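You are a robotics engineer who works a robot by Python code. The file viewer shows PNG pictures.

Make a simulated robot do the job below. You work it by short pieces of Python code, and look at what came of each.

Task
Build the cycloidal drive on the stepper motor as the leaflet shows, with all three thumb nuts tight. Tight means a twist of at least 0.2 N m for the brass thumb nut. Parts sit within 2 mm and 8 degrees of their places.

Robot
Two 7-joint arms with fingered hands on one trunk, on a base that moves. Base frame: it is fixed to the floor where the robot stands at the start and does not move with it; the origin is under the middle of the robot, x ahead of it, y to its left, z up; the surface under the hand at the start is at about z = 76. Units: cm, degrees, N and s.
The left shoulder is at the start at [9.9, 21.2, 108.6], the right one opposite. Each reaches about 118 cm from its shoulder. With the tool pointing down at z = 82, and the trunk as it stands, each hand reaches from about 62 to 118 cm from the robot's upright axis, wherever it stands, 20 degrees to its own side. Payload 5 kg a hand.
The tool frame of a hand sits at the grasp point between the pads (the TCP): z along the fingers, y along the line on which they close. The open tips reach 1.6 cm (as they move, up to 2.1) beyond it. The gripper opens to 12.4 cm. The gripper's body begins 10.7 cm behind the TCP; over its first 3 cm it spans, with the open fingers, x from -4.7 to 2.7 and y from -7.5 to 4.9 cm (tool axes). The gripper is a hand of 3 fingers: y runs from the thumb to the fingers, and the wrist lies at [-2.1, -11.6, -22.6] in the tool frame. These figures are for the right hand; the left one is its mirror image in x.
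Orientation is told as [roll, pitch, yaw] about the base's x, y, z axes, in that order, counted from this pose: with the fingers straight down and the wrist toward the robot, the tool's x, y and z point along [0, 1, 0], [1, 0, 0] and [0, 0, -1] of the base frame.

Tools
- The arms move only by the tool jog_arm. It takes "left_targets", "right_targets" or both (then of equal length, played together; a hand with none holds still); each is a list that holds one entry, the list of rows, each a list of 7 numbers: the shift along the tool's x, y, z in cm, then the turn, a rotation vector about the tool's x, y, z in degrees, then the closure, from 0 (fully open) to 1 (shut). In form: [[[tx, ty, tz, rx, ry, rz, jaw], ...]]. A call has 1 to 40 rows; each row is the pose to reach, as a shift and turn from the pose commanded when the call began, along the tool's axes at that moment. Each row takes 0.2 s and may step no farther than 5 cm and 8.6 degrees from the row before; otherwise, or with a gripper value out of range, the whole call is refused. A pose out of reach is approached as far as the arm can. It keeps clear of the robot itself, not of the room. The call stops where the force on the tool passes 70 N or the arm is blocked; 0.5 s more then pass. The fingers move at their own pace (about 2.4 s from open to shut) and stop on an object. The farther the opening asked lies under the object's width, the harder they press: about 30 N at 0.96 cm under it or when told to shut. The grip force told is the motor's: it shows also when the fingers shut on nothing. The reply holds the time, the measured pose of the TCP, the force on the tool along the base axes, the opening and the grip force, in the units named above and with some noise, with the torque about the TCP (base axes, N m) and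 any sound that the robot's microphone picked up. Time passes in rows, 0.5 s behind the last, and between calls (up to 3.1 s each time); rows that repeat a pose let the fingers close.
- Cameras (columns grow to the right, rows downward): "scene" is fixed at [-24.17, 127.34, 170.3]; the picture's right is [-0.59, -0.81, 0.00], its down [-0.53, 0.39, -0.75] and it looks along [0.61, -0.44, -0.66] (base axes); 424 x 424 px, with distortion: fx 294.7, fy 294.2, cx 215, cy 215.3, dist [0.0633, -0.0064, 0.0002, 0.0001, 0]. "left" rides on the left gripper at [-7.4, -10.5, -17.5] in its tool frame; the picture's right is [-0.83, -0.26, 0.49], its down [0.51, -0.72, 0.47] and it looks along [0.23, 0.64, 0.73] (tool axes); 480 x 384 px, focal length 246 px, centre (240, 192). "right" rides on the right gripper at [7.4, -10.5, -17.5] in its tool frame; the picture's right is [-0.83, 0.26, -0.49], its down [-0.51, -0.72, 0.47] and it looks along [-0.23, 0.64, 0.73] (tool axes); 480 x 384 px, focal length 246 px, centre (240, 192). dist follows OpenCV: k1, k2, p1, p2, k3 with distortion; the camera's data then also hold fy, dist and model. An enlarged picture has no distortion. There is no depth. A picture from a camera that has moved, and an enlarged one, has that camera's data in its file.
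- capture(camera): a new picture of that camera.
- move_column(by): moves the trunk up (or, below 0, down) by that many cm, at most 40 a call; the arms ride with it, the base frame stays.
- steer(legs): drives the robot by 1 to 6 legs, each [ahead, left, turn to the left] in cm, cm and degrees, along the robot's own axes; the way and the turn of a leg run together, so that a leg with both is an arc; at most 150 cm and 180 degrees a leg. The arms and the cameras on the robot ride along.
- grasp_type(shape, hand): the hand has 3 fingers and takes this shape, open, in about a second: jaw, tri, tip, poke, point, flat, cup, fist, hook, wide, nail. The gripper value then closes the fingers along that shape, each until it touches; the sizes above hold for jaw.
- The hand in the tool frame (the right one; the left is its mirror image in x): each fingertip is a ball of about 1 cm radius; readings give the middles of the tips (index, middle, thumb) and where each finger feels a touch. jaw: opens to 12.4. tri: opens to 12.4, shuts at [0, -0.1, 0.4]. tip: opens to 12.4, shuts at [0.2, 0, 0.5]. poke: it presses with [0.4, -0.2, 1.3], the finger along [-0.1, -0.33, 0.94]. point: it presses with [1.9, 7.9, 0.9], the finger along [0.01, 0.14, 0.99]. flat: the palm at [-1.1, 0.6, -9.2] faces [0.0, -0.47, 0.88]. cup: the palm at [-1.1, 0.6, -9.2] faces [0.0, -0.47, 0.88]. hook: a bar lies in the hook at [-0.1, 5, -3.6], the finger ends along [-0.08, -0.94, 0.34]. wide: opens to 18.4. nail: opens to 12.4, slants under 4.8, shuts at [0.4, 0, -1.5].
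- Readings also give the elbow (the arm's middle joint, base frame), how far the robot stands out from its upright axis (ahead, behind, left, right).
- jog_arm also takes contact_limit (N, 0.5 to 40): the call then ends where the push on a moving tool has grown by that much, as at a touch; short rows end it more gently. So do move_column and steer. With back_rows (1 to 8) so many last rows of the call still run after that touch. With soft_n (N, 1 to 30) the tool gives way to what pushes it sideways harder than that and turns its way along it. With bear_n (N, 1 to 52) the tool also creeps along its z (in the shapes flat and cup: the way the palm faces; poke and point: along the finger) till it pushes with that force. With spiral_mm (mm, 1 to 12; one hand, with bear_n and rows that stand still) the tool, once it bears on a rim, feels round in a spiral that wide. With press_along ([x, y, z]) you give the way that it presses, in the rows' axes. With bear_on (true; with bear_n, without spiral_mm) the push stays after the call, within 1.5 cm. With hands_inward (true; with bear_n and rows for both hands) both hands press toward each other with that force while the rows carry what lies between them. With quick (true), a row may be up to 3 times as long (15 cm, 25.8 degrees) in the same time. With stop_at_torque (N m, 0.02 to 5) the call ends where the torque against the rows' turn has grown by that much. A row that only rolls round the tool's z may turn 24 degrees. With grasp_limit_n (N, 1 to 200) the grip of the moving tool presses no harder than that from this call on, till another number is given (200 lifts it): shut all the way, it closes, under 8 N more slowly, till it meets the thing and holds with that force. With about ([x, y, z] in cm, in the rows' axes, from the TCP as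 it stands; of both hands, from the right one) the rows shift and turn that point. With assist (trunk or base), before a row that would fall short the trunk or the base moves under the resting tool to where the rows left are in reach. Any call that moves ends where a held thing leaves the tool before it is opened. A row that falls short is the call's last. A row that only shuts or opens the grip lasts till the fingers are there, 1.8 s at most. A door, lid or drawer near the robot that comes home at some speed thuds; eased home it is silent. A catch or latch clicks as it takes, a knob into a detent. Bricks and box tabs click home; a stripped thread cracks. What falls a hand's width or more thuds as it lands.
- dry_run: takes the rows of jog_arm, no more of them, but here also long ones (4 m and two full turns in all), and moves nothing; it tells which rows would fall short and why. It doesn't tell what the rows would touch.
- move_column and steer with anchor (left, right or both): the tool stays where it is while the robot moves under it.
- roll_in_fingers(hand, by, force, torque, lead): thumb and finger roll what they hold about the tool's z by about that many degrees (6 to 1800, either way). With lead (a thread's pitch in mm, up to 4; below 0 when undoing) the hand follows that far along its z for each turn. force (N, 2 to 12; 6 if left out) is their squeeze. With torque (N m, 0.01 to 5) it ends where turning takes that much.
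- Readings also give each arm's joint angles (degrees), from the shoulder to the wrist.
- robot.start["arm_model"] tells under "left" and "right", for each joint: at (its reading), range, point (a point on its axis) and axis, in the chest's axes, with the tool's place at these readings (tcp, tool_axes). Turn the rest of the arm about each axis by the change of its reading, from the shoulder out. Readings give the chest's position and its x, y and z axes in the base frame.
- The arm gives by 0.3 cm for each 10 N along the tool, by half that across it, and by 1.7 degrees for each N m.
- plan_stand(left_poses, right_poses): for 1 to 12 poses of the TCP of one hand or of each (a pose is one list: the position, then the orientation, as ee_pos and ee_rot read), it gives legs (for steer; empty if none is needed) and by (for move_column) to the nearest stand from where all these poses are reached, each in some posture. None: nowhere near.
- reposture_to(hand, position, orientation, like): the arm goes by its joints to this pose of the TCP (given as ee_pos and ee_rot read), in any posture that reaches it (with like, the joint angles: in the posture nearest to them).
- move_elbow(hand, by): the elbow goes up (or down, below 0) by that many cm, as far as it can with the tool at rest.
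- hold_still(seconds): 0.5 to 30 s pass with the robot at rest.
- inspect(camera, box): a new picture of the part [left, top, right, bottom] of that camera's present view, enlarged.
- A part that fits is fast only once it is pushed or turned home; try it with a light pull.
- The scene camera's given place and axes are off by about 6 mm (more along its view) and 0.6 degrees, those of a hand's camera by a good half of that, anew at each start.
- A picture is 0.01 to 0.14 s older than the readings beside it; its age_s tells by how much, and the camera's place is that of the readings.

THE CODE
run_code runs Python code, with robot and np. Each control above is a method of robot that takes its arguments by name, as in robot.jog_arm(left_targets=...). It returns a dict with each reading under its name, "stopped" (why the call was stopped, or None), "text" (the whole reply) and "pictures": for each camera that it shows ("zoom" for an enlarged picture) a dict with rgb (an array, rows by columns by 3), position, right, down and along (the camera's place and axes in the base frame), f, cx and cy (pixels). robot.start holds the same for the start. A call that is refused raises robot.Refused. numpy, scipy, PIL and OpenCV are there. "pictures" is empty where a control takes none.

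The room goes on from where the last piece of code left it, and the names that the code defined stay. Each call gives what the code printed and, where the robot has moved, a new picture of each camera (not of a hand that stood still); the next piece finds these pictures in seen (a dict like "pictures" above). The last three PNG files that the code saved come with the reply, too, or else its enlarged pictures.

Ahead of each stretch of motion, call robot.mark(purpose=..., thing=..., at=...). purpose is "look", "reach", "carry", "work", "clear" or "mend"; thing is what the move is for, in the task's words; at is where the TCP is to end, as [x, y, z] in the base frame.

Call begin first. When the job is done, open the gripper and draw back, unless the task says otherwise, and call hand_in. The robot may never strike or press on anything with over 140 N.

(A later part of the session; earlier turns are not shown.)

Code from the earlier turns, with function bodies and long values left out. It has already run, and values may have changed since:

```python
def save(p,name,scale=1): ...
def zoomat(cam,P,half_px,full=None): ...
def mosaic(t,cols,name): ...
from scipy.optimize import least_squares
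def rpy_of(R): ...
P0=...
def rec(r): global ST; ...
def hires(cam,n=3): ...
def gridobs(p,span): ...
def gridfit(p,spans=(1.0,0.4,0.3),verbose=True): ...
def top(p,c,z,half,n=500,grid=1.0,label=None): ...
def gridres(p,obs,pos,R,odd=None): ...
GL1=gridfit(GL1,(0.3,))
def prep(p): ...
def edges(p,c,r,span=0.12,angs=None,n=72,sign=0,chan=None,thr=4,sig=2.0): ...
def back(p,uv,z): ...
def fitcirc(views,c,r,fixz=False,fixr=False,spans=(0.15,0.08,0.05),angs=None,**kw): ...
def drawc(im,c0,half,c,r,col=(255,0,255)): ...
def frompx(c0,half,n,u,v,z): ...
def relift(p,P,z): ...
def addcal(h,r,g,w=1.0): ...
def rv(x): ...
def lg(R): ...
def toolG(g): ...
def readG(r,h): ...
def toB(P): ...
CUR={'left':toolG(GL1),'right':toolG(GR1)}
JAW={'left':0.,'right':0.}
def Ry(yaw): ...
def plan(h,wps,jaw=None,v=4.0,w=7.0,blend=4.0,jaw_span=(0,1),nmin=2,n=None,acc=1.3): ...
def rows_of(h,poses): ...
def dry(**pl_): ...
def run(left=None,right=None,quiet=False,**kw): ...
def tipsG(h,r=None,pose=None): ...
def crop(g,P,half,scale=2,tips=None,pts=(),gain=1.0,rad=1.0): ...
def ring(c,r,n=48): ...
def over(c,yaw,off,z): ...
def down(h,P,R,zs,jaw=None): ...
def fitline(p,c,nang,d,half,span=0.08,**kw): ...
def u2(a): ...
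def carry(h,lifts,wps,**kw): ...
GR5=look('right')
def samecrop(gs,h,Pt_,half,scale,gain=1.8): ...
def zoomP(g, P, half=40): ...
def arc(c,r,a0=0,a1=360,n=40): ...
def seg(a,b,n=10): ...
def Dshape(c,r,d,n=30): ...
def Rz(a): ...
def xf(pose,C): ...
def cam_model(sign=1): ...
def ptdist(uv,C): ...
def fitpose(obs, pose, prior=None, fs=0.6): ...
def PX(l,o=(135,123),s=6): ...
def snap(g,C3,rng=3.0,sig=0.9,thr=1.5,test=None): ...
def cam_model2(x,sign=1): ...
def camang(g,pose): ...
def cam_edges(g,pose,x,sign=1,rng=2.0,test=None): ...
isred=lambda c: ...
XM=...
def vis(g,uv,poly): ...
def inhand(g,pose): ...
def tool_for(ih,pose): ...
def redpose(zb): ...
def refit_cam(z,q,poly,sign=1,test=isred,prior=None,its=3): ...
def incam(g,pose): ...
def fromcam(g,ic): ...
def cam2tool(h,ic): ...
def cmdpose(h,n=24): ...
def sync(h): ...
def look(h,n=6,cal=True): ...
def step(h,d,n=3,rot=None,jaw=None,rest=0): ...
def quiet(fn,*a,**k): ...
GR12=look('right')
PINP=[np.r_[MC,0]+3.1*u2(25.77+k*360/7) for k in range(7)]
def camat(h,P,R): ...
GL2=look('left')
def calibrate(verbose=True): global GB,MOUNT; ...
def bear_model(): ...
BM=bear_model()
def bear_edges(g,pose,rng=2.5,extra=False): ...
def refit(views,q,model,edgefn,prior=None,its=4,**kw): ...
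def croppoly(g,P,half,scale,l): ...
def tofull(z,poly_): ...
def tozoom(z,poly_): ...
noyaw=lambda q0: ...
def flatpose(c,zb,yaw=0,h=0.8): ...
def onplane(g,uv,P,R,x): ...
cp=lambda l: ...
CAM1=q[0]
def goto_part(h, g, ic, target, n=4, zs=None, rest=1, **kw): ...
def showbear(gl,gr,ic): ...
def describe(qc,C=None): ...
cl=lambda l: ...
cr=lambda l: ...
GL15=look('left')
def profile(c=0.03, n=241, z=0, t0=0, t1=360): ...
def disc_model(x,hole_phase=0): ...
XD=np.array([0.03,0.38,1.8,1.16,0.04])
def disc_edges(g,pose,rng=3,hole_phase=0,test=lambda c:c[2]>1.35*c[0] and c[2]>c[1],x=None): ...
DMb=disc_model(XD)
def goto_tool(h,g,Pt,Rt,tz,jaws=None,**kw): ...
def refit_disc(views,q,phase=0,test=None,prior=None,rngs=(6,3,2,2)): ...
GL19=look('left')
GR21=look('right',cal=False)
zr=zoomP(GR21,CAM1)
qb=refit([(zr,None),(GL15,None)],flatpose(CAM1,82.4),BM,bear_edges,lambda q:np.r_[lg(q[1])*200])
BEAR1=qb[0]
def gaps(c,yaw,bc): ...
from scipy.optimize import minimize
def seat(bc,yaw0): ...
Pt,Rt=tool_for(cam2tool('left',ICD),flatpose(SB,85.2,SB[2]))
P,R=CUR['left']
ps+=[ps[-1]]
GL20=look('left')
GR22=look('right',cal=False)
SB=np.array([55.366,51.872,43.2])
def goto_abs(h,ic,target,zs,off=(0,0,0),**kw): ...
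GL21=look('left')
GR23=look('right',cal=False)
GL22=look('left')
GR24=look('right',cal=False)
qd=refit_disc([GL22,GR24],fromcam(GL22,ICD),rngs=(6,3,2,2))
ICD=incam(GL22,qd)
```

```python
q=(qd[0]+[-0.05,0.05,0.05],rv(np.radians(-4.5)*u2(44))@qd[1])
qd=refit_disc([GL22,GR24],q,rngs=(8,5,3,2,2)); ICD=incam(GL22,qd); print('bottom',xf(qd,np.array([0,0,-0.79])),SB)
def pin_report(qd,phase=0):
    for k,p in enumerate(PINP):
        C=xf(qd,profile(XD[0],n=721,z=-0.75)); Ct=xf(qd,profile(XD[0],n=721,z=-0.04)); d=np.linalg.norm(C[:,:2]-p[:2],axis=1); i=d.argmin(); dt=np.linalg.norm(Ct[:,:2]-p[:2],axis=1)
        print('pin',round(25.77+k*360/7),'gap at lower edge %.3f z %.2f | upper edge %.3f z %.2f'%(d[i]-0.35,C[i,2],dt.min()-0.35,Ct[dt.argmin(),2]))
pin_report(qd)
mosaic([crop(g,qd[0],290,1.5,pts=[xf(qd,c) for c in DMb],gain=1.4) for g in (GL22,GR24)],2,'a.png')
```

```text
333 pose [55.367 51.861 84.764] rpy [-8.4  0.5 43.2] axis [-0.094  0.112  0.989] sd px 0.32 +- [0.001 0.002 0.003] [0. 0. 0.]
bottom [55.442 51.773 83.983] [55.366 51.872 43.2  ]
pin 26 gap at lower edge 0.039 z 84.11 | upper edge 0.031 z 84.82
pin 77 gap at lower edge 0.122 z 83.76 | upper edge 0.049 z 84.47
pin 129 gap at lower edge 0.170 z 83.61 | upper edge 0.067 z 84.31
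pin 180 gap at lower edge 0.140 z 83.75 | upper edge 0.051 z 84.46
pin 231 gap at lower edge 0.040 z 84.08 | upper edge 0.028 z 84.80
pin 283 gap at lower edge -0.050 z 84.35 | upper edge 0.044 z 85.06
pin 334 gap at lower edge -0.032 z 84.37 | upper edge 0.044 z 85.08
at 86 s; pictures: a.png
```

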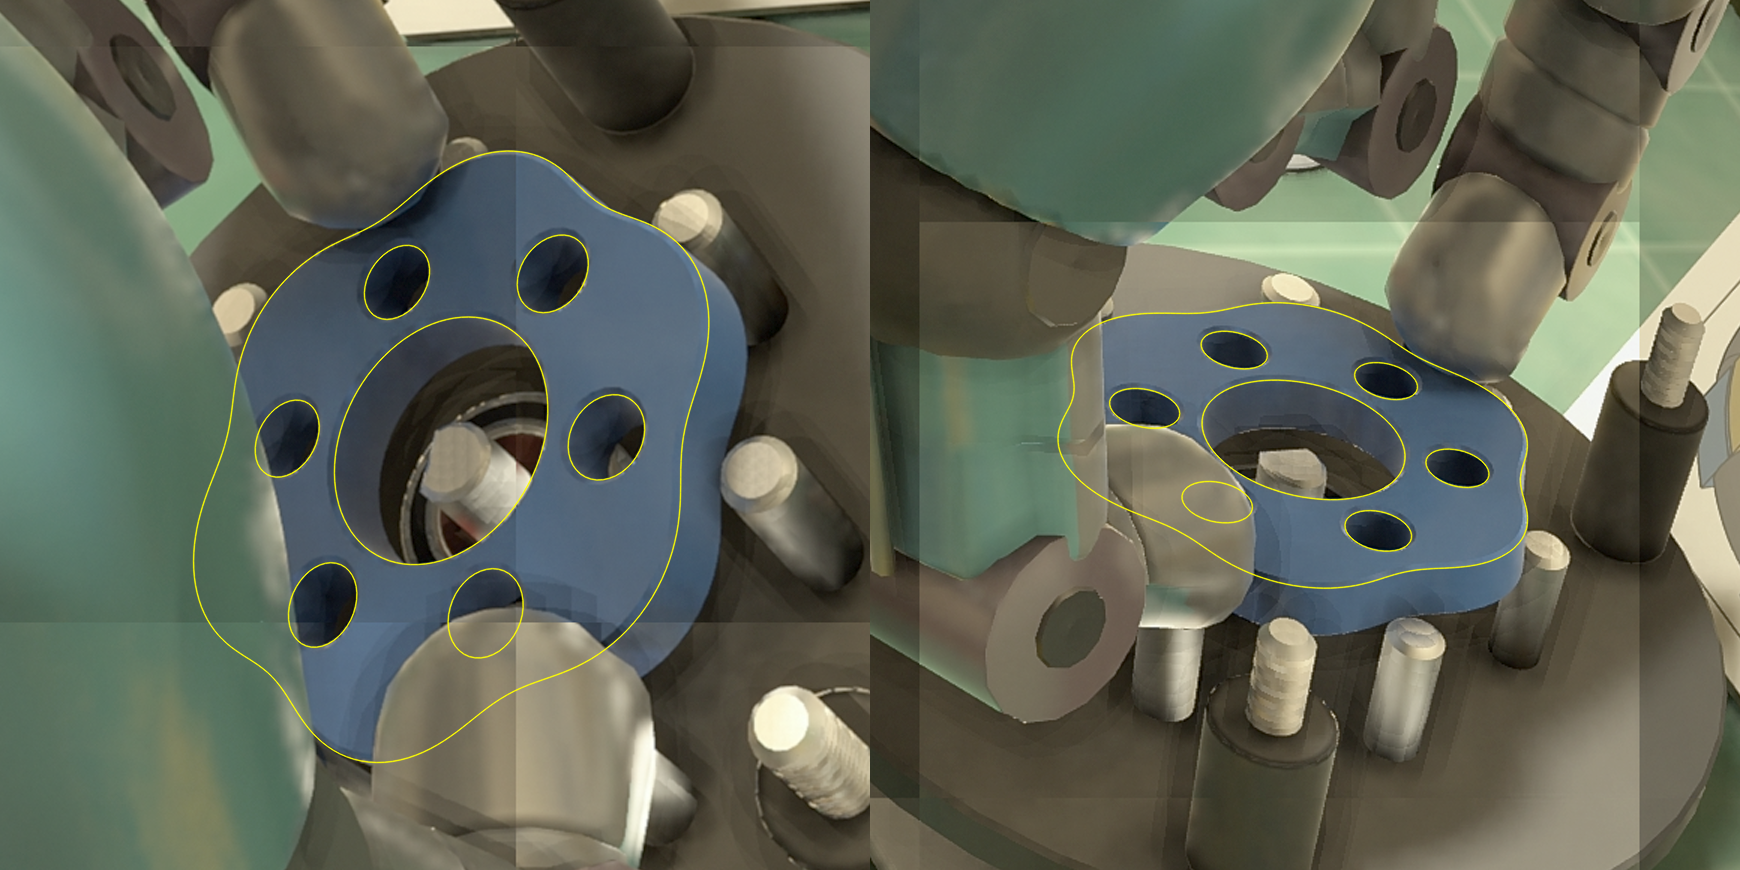

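```python
def part_path(h,g,ic,poses,**kw):
    Pn,Rn=toolG(g); P,R=CUR[h]; ps=[]
    for q in poses:
        Pt,Rt=tool_for(cam2tool(h,ic),q); ps.append((P+Pt-Pn,Rt@Rn.T@R,JAW[h]))
    return run(**{h:ps},**kw)
def mix(a,b,t): return a[0]+(b[0]-a[0])*t,rv(lg(b[1]@a[1].T)*t)@a[1]
q1=(qd[0]+0.055*u2(130)+[0,0,0.03],qd[1]); q2=flatpose(SB[:2]+0.0*u2(130)[:2],84.0,SB[2],0.79)
r=part_path('left',GL22,ICD,[q1,q1]+[mix(q1,q2,t) for t in (0.15,0.35,0.55,0.75,0.9,1,1)],contact_limit=4)
GL23=look('left'); GR25=look('right',cal=False)
qd=refit_disc([GL23,GR25],fromcam(GL23,ICD),rngs=(10,6,4,3,2,2)); print('bottom',xf(qd,np.array([0,0,-0.79])),SB); pin_report(qd)
mosaic([crop(g,qd[0],290,1.5,pts=[xf(qd,c) for c in DMb],gain=1.4) for g in (GL23,GR25)],2,'a.png')
```

```text
t 87.8 stopped: None
left [55.2, 52.34, 83.9] [3.0, -1.7, 43.7] F [-1.1, -2.3, 3.4] T [-0.05, 0.01, 0.02] w 4.29 g 6.1 [[-0.36, 3.16, -1.46], [1.3, -0.37, -7.04], [-0.32, -3.24, -1.6]]
{'left_touch': [[0.04, 2.79, -0.58], None, [0.15, -2.69, -0.58]], "left joints allow a turn about the tool's z of": [250.0, -80.0]}
grid n 238 sd [0.001 0.001 0.001]
left tool in G [55.219 52.023 83.979] [ 2.972 -1.927 43.657] | real-commanded [ 0.038 -0.005  0.127] [-0.29  -0.183  0.127]
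grid n 394 sd [0.001 0.001 0.001]
right tool in G [58.869 29.841 88.784] [ 0.157  0.17  45.009] | real-commanded [0.054 0.006 0.029] [-0.011  0.024 -0.032]
316 pose [55.359 51.897 84.799] rpy [ 1.3  0.1 43.6] axis [ 0.017 -0.016  1.   ] sd px 0.42 +- [0.001 0.004 0.005] [0.  0.1 0. ]
bottom [55.346 51.91  84.009] [55.366 51.872 43.2  ]
pin 26 gap at lower edge 0.011 z 84.03 | upper edge 0.009 z 84.74
pin 77 gap at lower edge -0.014 z 84.08 | upper edge -0.005 z 84.79
pin 129 gap at lower edge -0.018 z 84.12 | upper edge -0.001 z 84.83
pin 180 gap at lower edge 0.001 z 84.10 | upper edge 0.016 z 84.81
pin 231 gap at lower edge 0.042 z 84.04 | upper edge 0.046 z 84.75
pin 283 gap at lower edge 0.079 z 84.00 | upper edge 0.065 z 84.71
pin 334 gap at lower edge 0.051 z 83.99 | upper edge 0.038 z 84.70
at 88 s; pictures: scene, left, a.png
```

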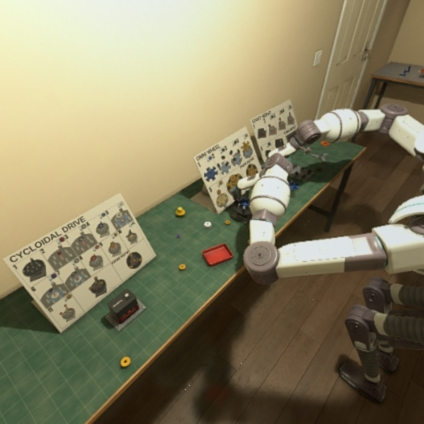

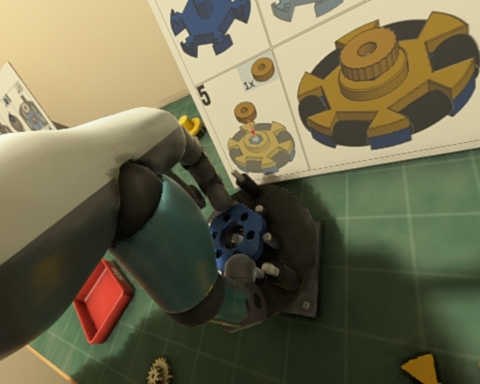

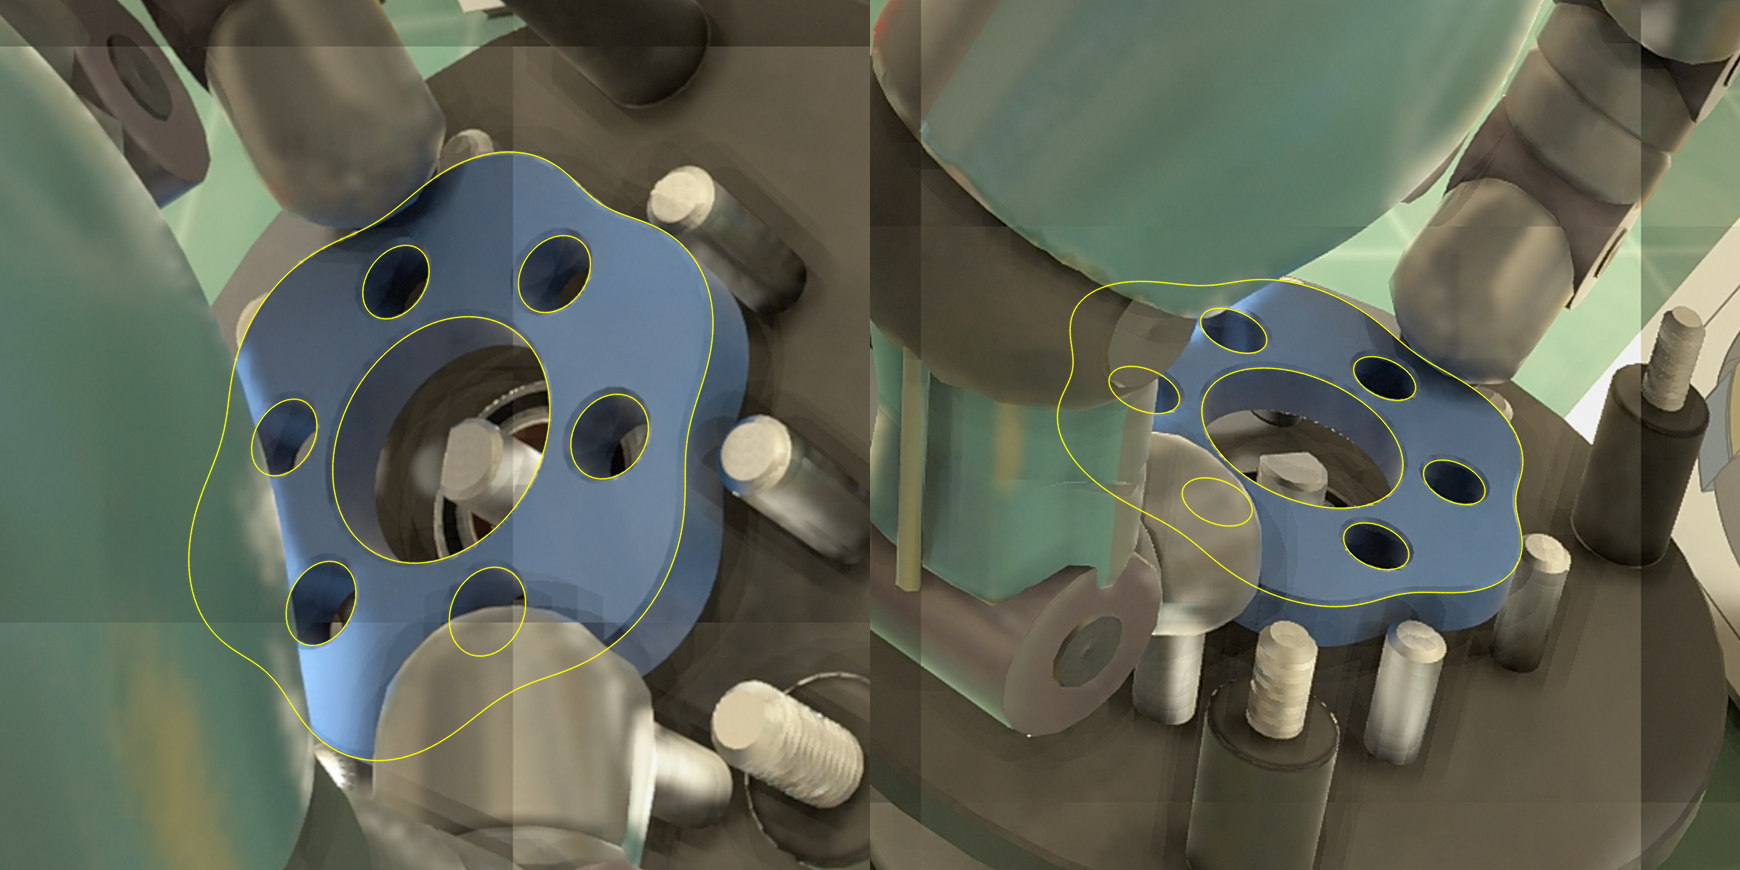

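```python
P,R=CUR['left']; P1=P+0.03*u2(290)+[0,0,0.02]
robot.mark(purpose='clear',thing='blue disc',at=toB(P+[0,0,1.4]))
ps=[(P1,R,1.0),(P1,R,0.615),(P1,R,0.615),(P1+[0,0,0.3],R,0.615),(P1+[0,0,0.9],R,0.615),(P1+[0,0,1.4],R,0.615)]
r=run(left=ps)
GL24=look('left'); GR26=look('right',cal=False)
qd=flatpose(SB,82.4,SB[2],0.79)
mosaic([crop(g,qd[0],290,1.5,pts=[xf(qd,c) for c in DMb],gain=1.4) for g in (GL24,GR26)],2,'a.png')
```

```text
t 89.9 stopped: None
left [55.24, 52.29, 85.01] [3.2, -1.9, 43.9] F [-0.1, -0.1, -0.2] T [0.02, -0.01, 0.02] w 4.84 g 0.1 [[-0.31, 3.44, -1.41], [1.3, -0.53, -5.81], [-0.25, -3.58, -1.61]]
{"left joints allow a turn about the tool's z of": [250.0, -80.0]}
grid n 255 sd [0.001 0.001 0.001]
left tool in G [55.232 52.029 85.21 ] [ 3.175 -1.897 43.675] | real-commanded [-0.029  0.03  -0.054] [-0.135 -0.014  0.154]
grid n 406 sd [0.001 0.001 0.001]
right tool in G [58.896 29.853 88.758] [ 0.174  0.185 45.009] | real-commanded [0.08  0.023 0.027] [ 0.041  0.064 -0.035]
at 90 s; pictures: scene, left, a.png
```

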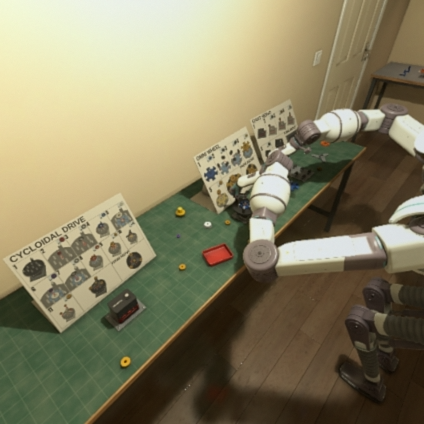

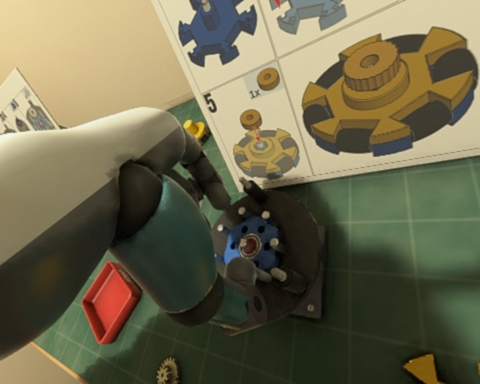

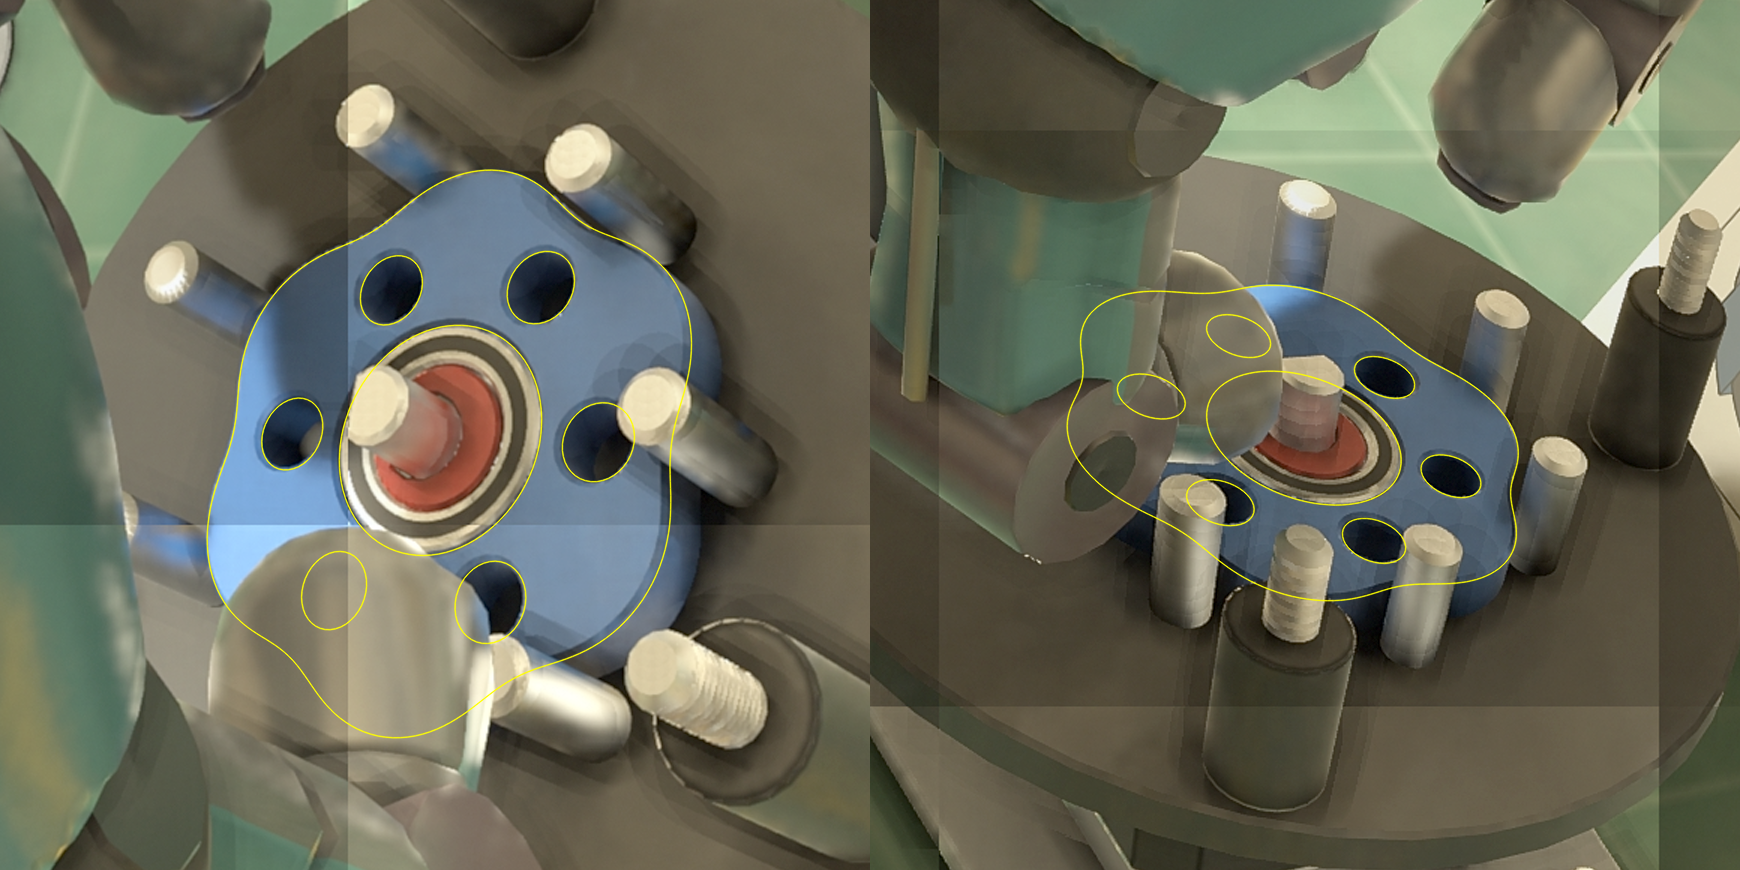

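```python
qB=refit_disc([GL24,GR26],flatpose(SB,82.4,SB[2],0.79),rngs=(3,2,2))
WS=frompx(P0['washer'],3,400,245,144,77.6)
t=[top(g,WS,77.6,2.6,n=520,grid=0.5) for g in (GL1,GR5,GR21)]
mosaic(t,3,'a.png')
mosaic([crop(g,WS-[0,0,0.5],h,s_,gain=1.1) for g,h,s_ in ((GR5,130,3),(GR21,130,3))],2,'b.png')
```

```text
319 pose [55.367 51.893 83.185] rpy [-0.1 -0.  42.7] axis [-0.002  0.002  1.   ] sd px 0.26 +- [0.001 0.002 0.003] [0. 0. 0.]
at 90 s; pictures: a.png, b.png
```

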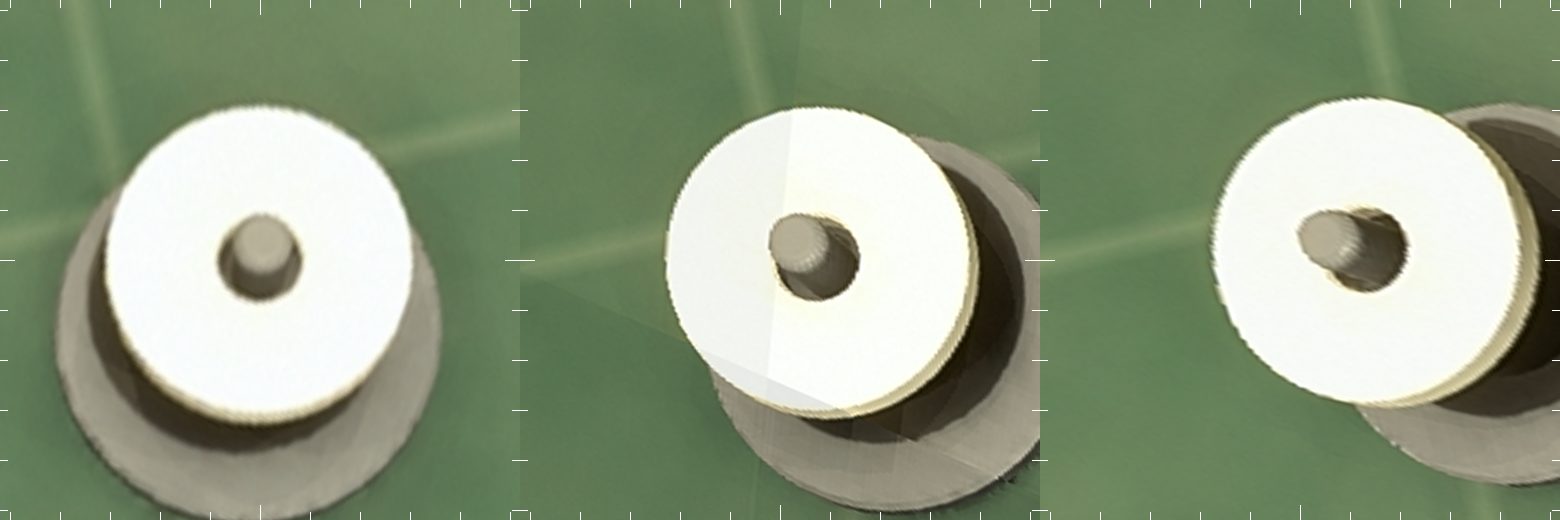

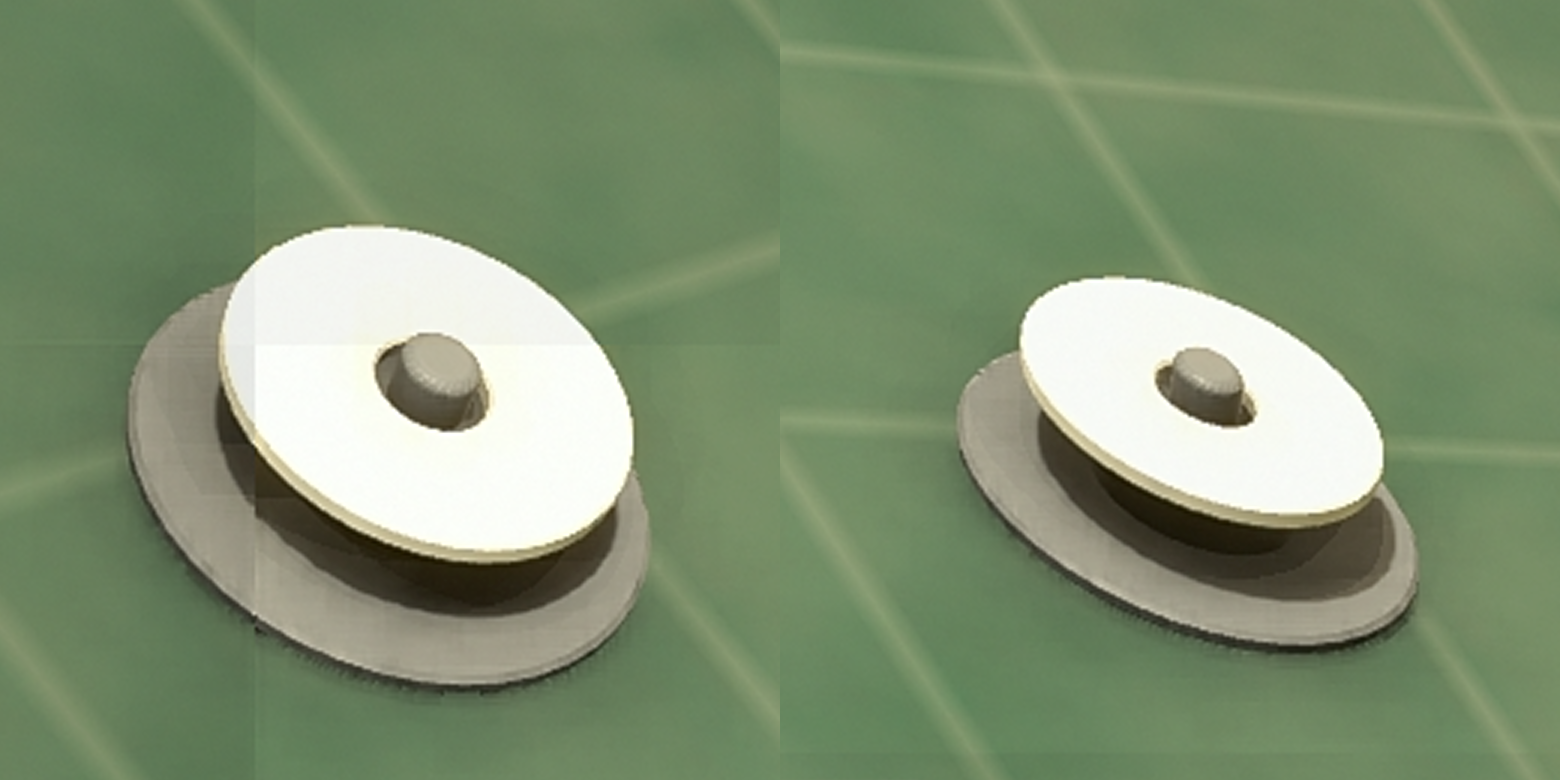

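```python
c=WS+[-0.33,0.05,-0.0]; c=np.array([WS[0]-0.33*0,WS[1],77.6])
c=relift(GL1,WS,77.15)
for g in (GL1,GR5,GR21): pass
ang=lambda g,c:np.degrees(np.arctan2(*(g['position']-c)[[1,0]]))
vs=[GL1,GR5,GR21]
x,sd,inl=fitcirc(vs,c,1.53,spans=(0.25,0.1,0.05,0.04),angs=[np.linspace(ang(g,c)+75,ang(g,c)+285,60) for g in vs],chan=(0,0,-1)); print('washer top',x,sd,inl); WS=x[:3]; WRAD=x[3]
for g in vs[1:]:
    a=ang(g,c); e=snap(g,arc(WS-[0,0,0.15],WRAD,a-50,a+50,30),3,thr=10)
    print('bottom z',least_squares(lambda y:np.linalg.norm(back(g,e,y[0])[:,:2]-WS[:2],axis=1)-WRAD,[WS[2]-0.15],loss='cauchy',f_scale=0.01).x)
print('hole',fitcirc([GL1],WS,0.43,fixz=True,spans=(0.06,0.04),angs=[np.linspace(60,300,40)],chan=(0,0,1)))
print('foot',fitcirc([GL1,GR5],np.r_[WS[:2],76.15],1.95,spans=(0.15,0.06),angs=[np.linspace(ang(g,c)-70,ang(g,c)+70,40) for g in (GL1,GR5)],chan=(-1,0,-1)))
ispurple=lambda c:c[2]>1.25*c[1] and c[0]>1.05*c[1]
MP=cam_model2(XM,-1)
c=frompx(P0['purple'],2,400,219,158,76.8); q=(c,Rz(173.5)); views=[GL1,GR5,GR12,GL2]
for rng_ in (5,3,2,2):
    obs=[(g,MP[k],uv) for g in views for k,uv in cam_edges(g,q,XM,-1,rng_,ispurple) if len(uv) and k!=7]
    q=quiet(fitpose,obs,q,lambda q:q[1][:2,2]*300)
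PURQ=q
mosaic([crop(g,q[0]-[0,0,.3],60,5,pts=[xf(q,c) for c in MP[:5]],gain=1.4) for g in views],2,'a.png')
```

```text
washer top [59.828 70.481 77.176  1.542] 0.0074 0.97
bottom z [77.028]
bottom z [77.023]
hole (array([59.835, 70.478, 77.176,  0.424]), 0.0059, 1.0)
foot (array([59.826, 70.476, 76.148,  1.992]), 0.0057, 0.99)
pose [61.586 85.336 76.798] rpy [  0.1  -0.1 174.3] axis [0.001 0.001 1.   ] sd px 0.29 +- [0.001 0.001 0.001] [0.  0.  0.3]
pose [61.589 85.337 76.799] rpy [ -0.    0.3 173.6] axis [-0.005 -0.     1.   ] sd px 0.34 +- [0.001 0.001 0.001] [0.  0.1 0.4]
pose [61.589 85.337 76.799] rpy [ -0.1   0.3 173.5] axis [-0.006 -0.001  1.   ] sd px 0.32 +- [0.001 0.001 0.001] [0.  0.1 0.4]
pose [61.589 85.337 76.799] rpy [ -0.1   0.3 173.5] axis [-0.006 -0.001  1.   ] sd px 0.32 +- [0.001 0.001 0.001] [0.  0.1 0.4]
at 90 s; pictures: a.png
```

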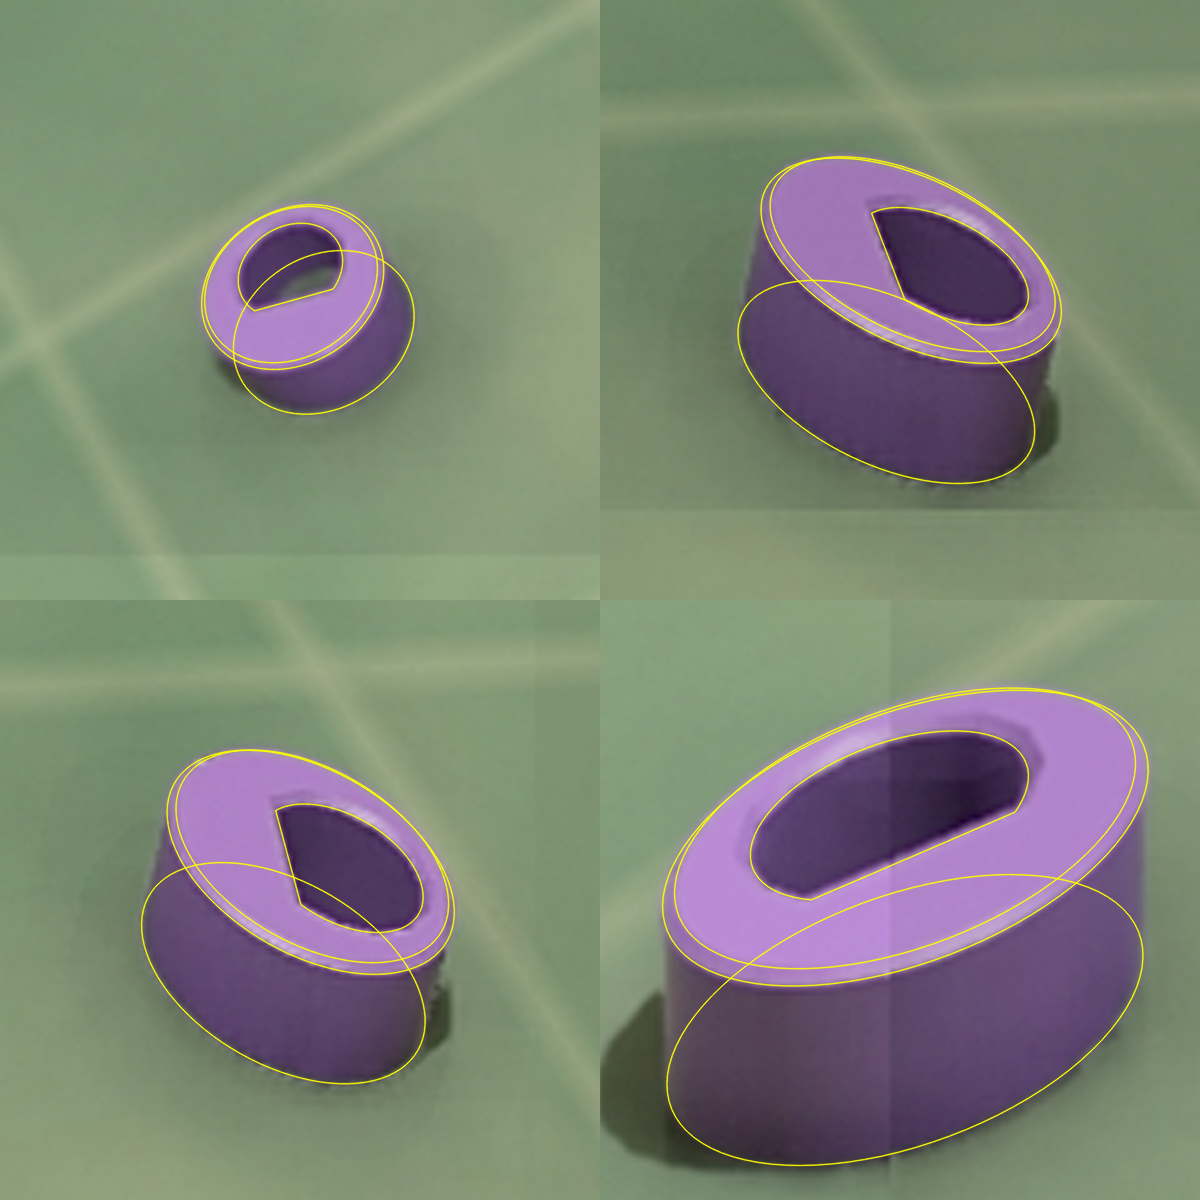

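```python
WS=np.array([59.831,70.479,77.2]); WRAD=1.54
P,R=CUR['left']; Pn=over(WS,0,(-0.1,-0.1),79.6)
robot.mark(purpose='reach',thing='washer',at=toB(Pn-[0,0,1.05]))
ps=plan('left',[([P[0],P[1],89.3],R),([Pn[0]-1,Pn[1]-5,88],10),([Pn[0],Pn[1],84.5],0)],jaw=0.3,jaw_span=(0.4,1),blend=[2.0,4])
print(np.array([np.r_[p,j] for p,_,j in ps]))
r=run(left=ps,quiet=True)
r=rec(robot.grasp_type(shape='tip',hand='left')); JAW['left']=0.0; sync('left')
P,R=CUR['left']
ps=[(P+(Pn-P)*(0.5-0.5*np.cos(np.pi*(k+1)/12)),Ry(0),0.915) for k in range(12)]
r=run(left=ps,contact_limit=3)
GL25=look('left'); GR27=look('right',cal=False)
P,R=toolG(GL25); T=tipsG('left',pose=(P,R)); print(T,'washer in tool',R.T@(WS-P))
mosaic([crop(g,WS+[0,0,0.8],h_,s_,T[[0,2]],pts=[arc(WS,WRAD)],gain=1.4,rad=0.95) for g,h_,s_ in ((GL25,210,2),(GR27,140,3))],2,'a.png')
save(zoomat('scene',WS+[0,0,2],14),'b.png',2)
```

```text
[[55.261 51.999 86.062  0.615]
 [55.273 52.044 87.998  0.615]
 [55.761 53.848 89.123  0.615]
 [56.428 56.315 88.887  0.615]
 [57.094 58.782 88.651  0.586]
 [57.761 61.25  88.414  0.539]
 [58.428 63.721 88.166  0.491]
 [59.077 66.398 87.275  0.443]
 [59.562 68.736 85.79   0.395]
 [59.839 70.118 84.823  0.348]
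 [59.931 70.579 84.5    0.3  ]]
t 96.4 stopped: None
left [59.86, 70.67, 79.42] [-0.1, 0.1, 0.1] F [-0.3, -0.1, -0.1] T [0.0, 0.01, -0.01] w 1.12 g 0.2 [[-0.18, 1.52, 0.53], [1.36, -0.47, -5.72], [0.02, -1.74, 0.41]]
{"left joints allow a turn about the tool's z of": [170.0, -160.0]}
grid n 267 sd [0.    0.001 0.001]
left tool in G [59.88  70.492 79.536] [-0.063  0.078  0.034] | real-commanded [-0.042 -0.011 -0.04 ] [-0.038  0.057  0.042]
grid n 494 sd [0.001 0.    0.   ]
right tool in G [58.897 29.869 88.755] [ 0.177  0.188 45.009] | real-commanded [ 0.064  0.032 -0.002] [ 0.022  0.037 -0.035]
[[61.399 70.312 79.004]
 [59.417 71.858 85.255]
 [58.139 70.511 79.128]] washer in tool [-0.011 -0.045  2.336]
at 96 s; pictures: scene, left, a.png, b.png
```

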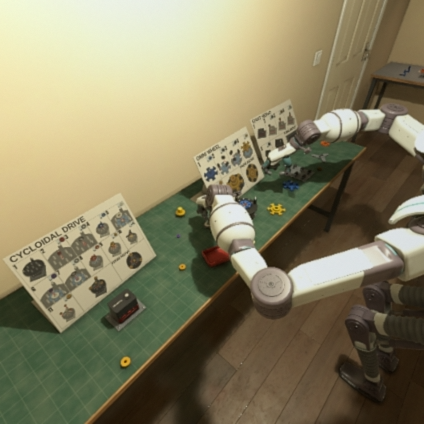

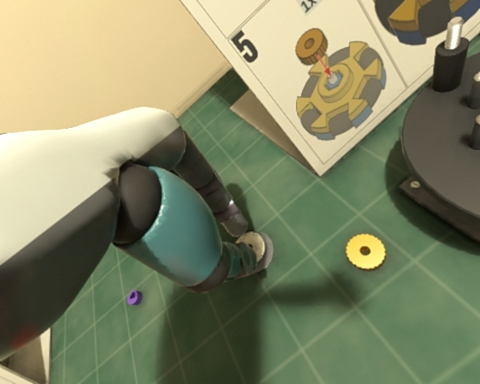

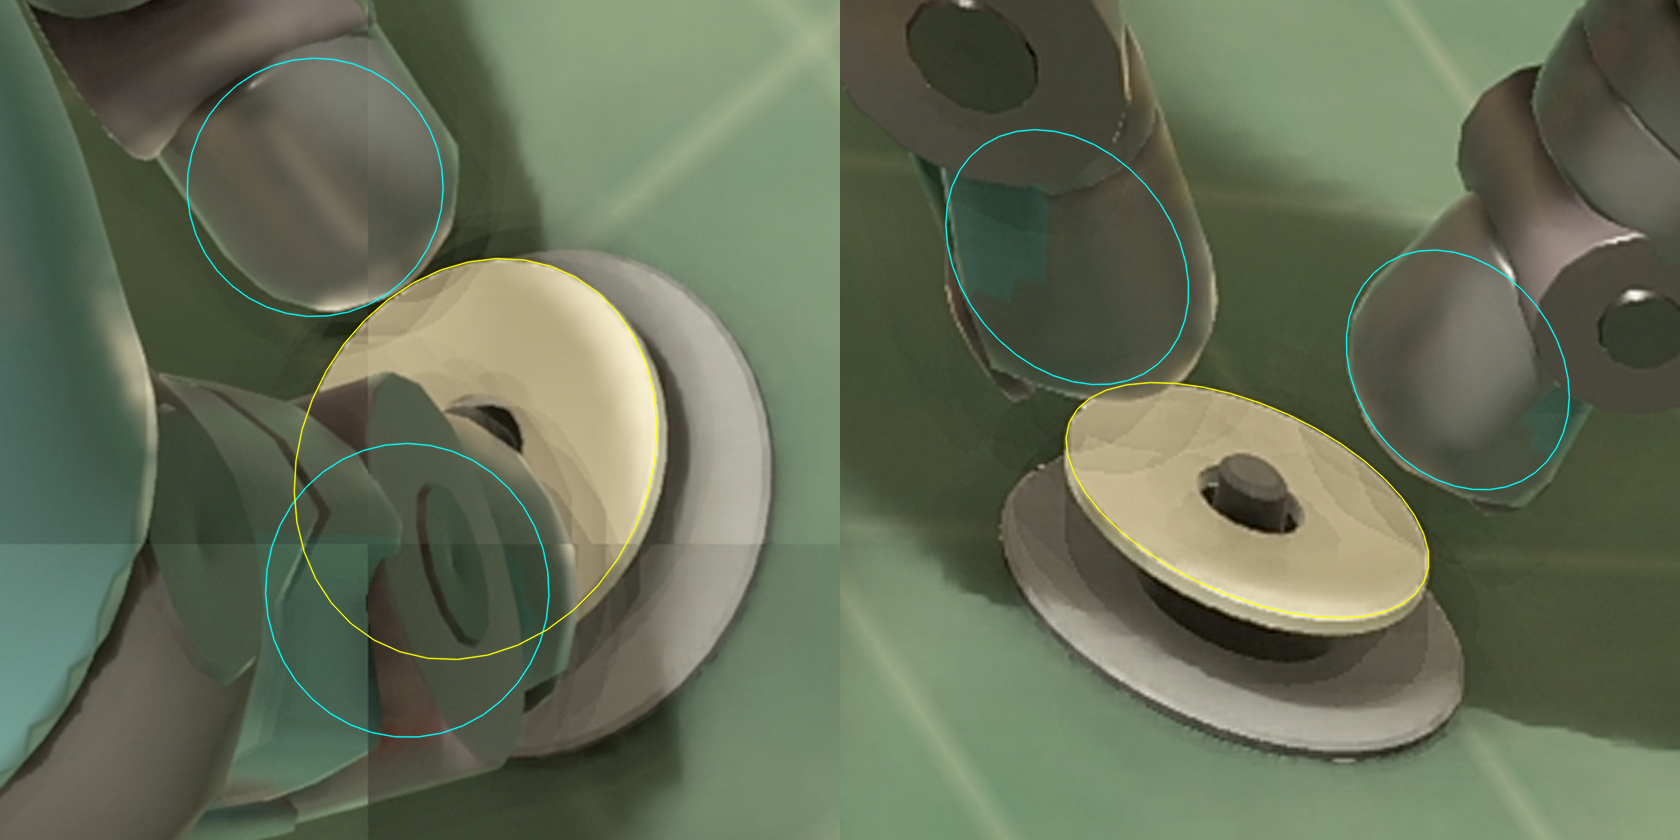

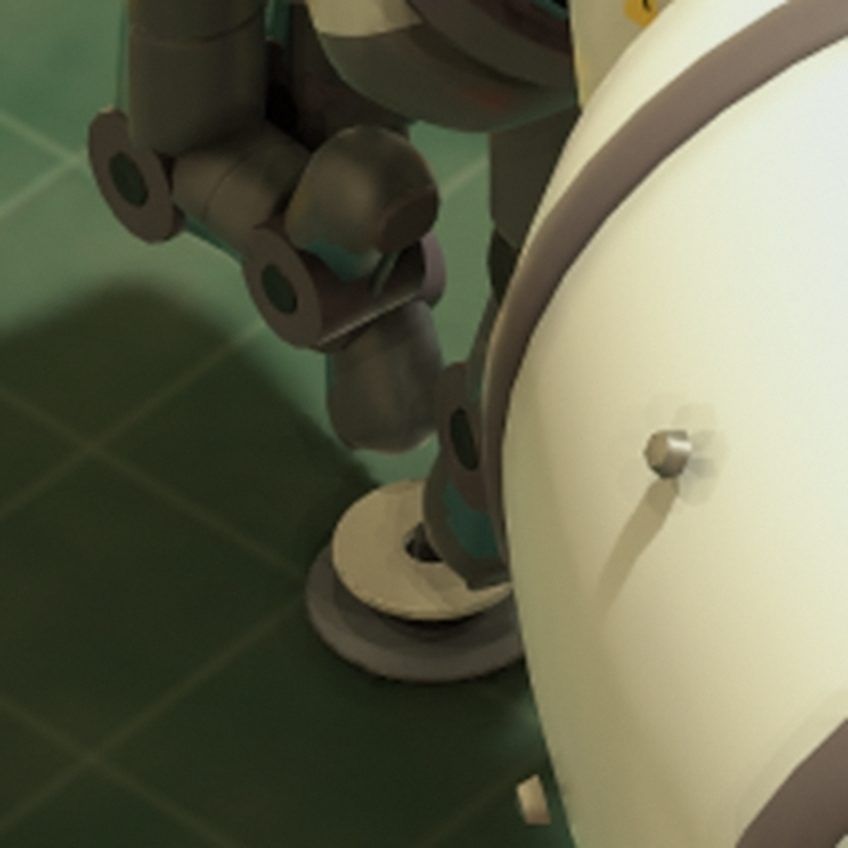

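```python
PL,RL=toolG(GL25)
cr=lambda l:croppoly(GR27,WS+[0,0,0.8],140,3,np.array(l)-[840,0])
for x in (-0.45,0,0.45): print(x,onplane(GR27,cr([(1020,402),(1030,392),(1490,513),(1470,505)]),PL,RL,x).round(2).tolist())
zr=zoomP(GR27,WS+[0,0,1]); zl=zoomP(GL25,WS+[0,0,1])
mosaic([crop(zr,PL+RL@np.array(p),45,9,gain=2.2) for p in ([0,-2.0,1.3],[-0.2,1.7,1.4])],2,'a.png')
print(onplane(GL25,croppoly(GL25,WS+[0,0,0.8],210,2,[(528,708),(560,680)]),PL,RL,-0.48))
print((back(GL25,croppoly(GL25,WS+[0,0,0.8],210,2,[(528,708),(560,680)]),PL[2]-1.55)-PL)@RL)
```

```text
-0.45 [[-0.45, -2.15, 1.54], [-0.45, -2.08, 1.42], [-0.45, 1.9, 1.69], [-0.45, 1.71, 1.65]]
0 [[0.0, -2.03, 1.84], [0.0, -1.96, 1.72], [0.0, 2.06, 2.0], [-0.0, 1.87, 1.96]]
0.45 [[0.45, -1.91, 2.14], [0.45, -1.84, 2.02], [0.45, 2.22, 2.3], [0.45, 2.03, 2.26]]
[[-0.48  -2.811  0.558]
 [-0.48  -2.416  1.307]]
[[-0.105 -2.38   1.553]
 [-0.391 -2.308  1.554]]
at 96 s; pictures: a.png
```

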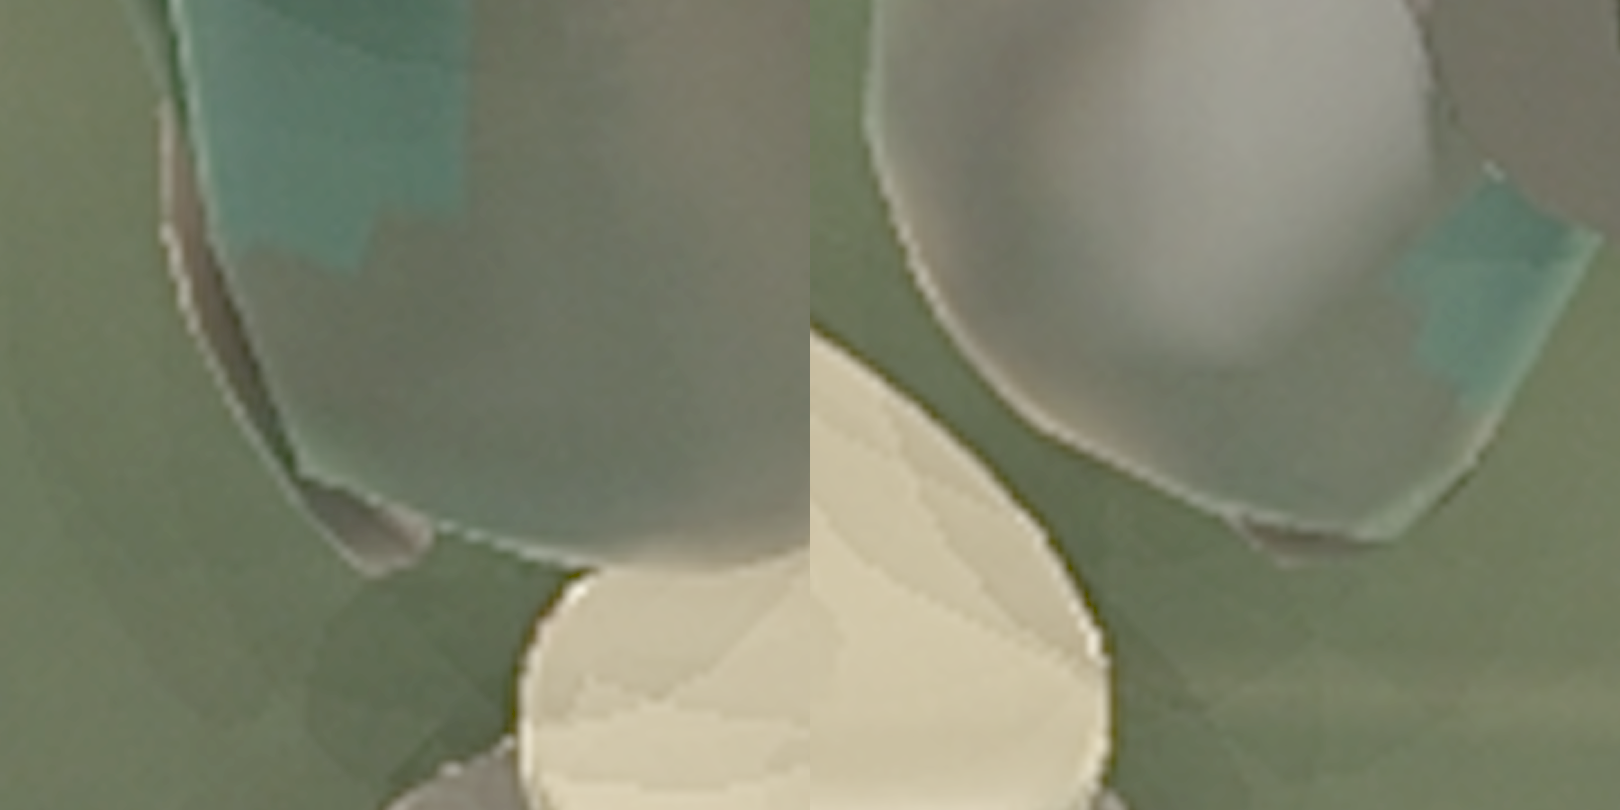

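```python
Pt=over(WS,0,(-0.09,-0.15),77.2+1.38); P,R=CUR['left']; Pn,Rn=toolG(GL25)
ps=down('left',Pt+[0.02,0,0],Ry(0),[79.3,79.0,78.8,78.65,78.55,78.45,78.35])
r=run(left=ps,contact_limit=1.8)
GL26=look('left'); GR28=look('right',cal=False)
P,R=toolG(GL26); print('washer in tool',R.T@(WS-P))
mosaic([crop(g,WS+[0,0,0.5],h_,s_,pts=[arc(WS,WRAD)],gain=1.6) for g,h_,s_ in ((GL26,210,2),(GR28,105,4))],2,'a.png')
```

```text
t 98.2 stopped: stopped in row 6 (left hand): the force on the tool changed by as much as was asked; the commanded pose now lies on the row's line, as far along as the tool got
left [59.99, 70.9, 78.63] [-0.1, 0.1, 0.1] F [0.4, -0.2, 1.1] T [-0.01, 0.03, 0.01] w 1.06 g 0.1 [[-0.18, 1.52, 0.53], [1.36, -0.47, -5.72], [-0.03, -1.68, 0.42]]
{'left_touch': [None, None, [0.03, -1.63, 1.42]], "left joints allow a turn about the tool's z of": [170.0, -160.0], 'stopped in row 6 (left hand)': "the force on the tool changed by as much as was asked; the commanded pose now lies on the row's line, as far along as the tool got"}
grid n 256 sd [0.    0.001 0.001]
left tool in G [60.086 70.616 78.605] [-0.087  0.076  0.046] | real-commanded [ 0.063  0.025 -0.107] [-0.1    0.089  0.038]
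grid n 484 sd [0.001 0.    0.   ]
right tool in G [58.885 29.866 88.766] [ 0.175  0.182 45.009] | real-commanded [0.058 0.021 0.007] [ 0.044  0.03  -0.03 ]
washer in tool [-0.135 -0.253  1.406]
at 98 s; pictures: scene, left, a.png
```

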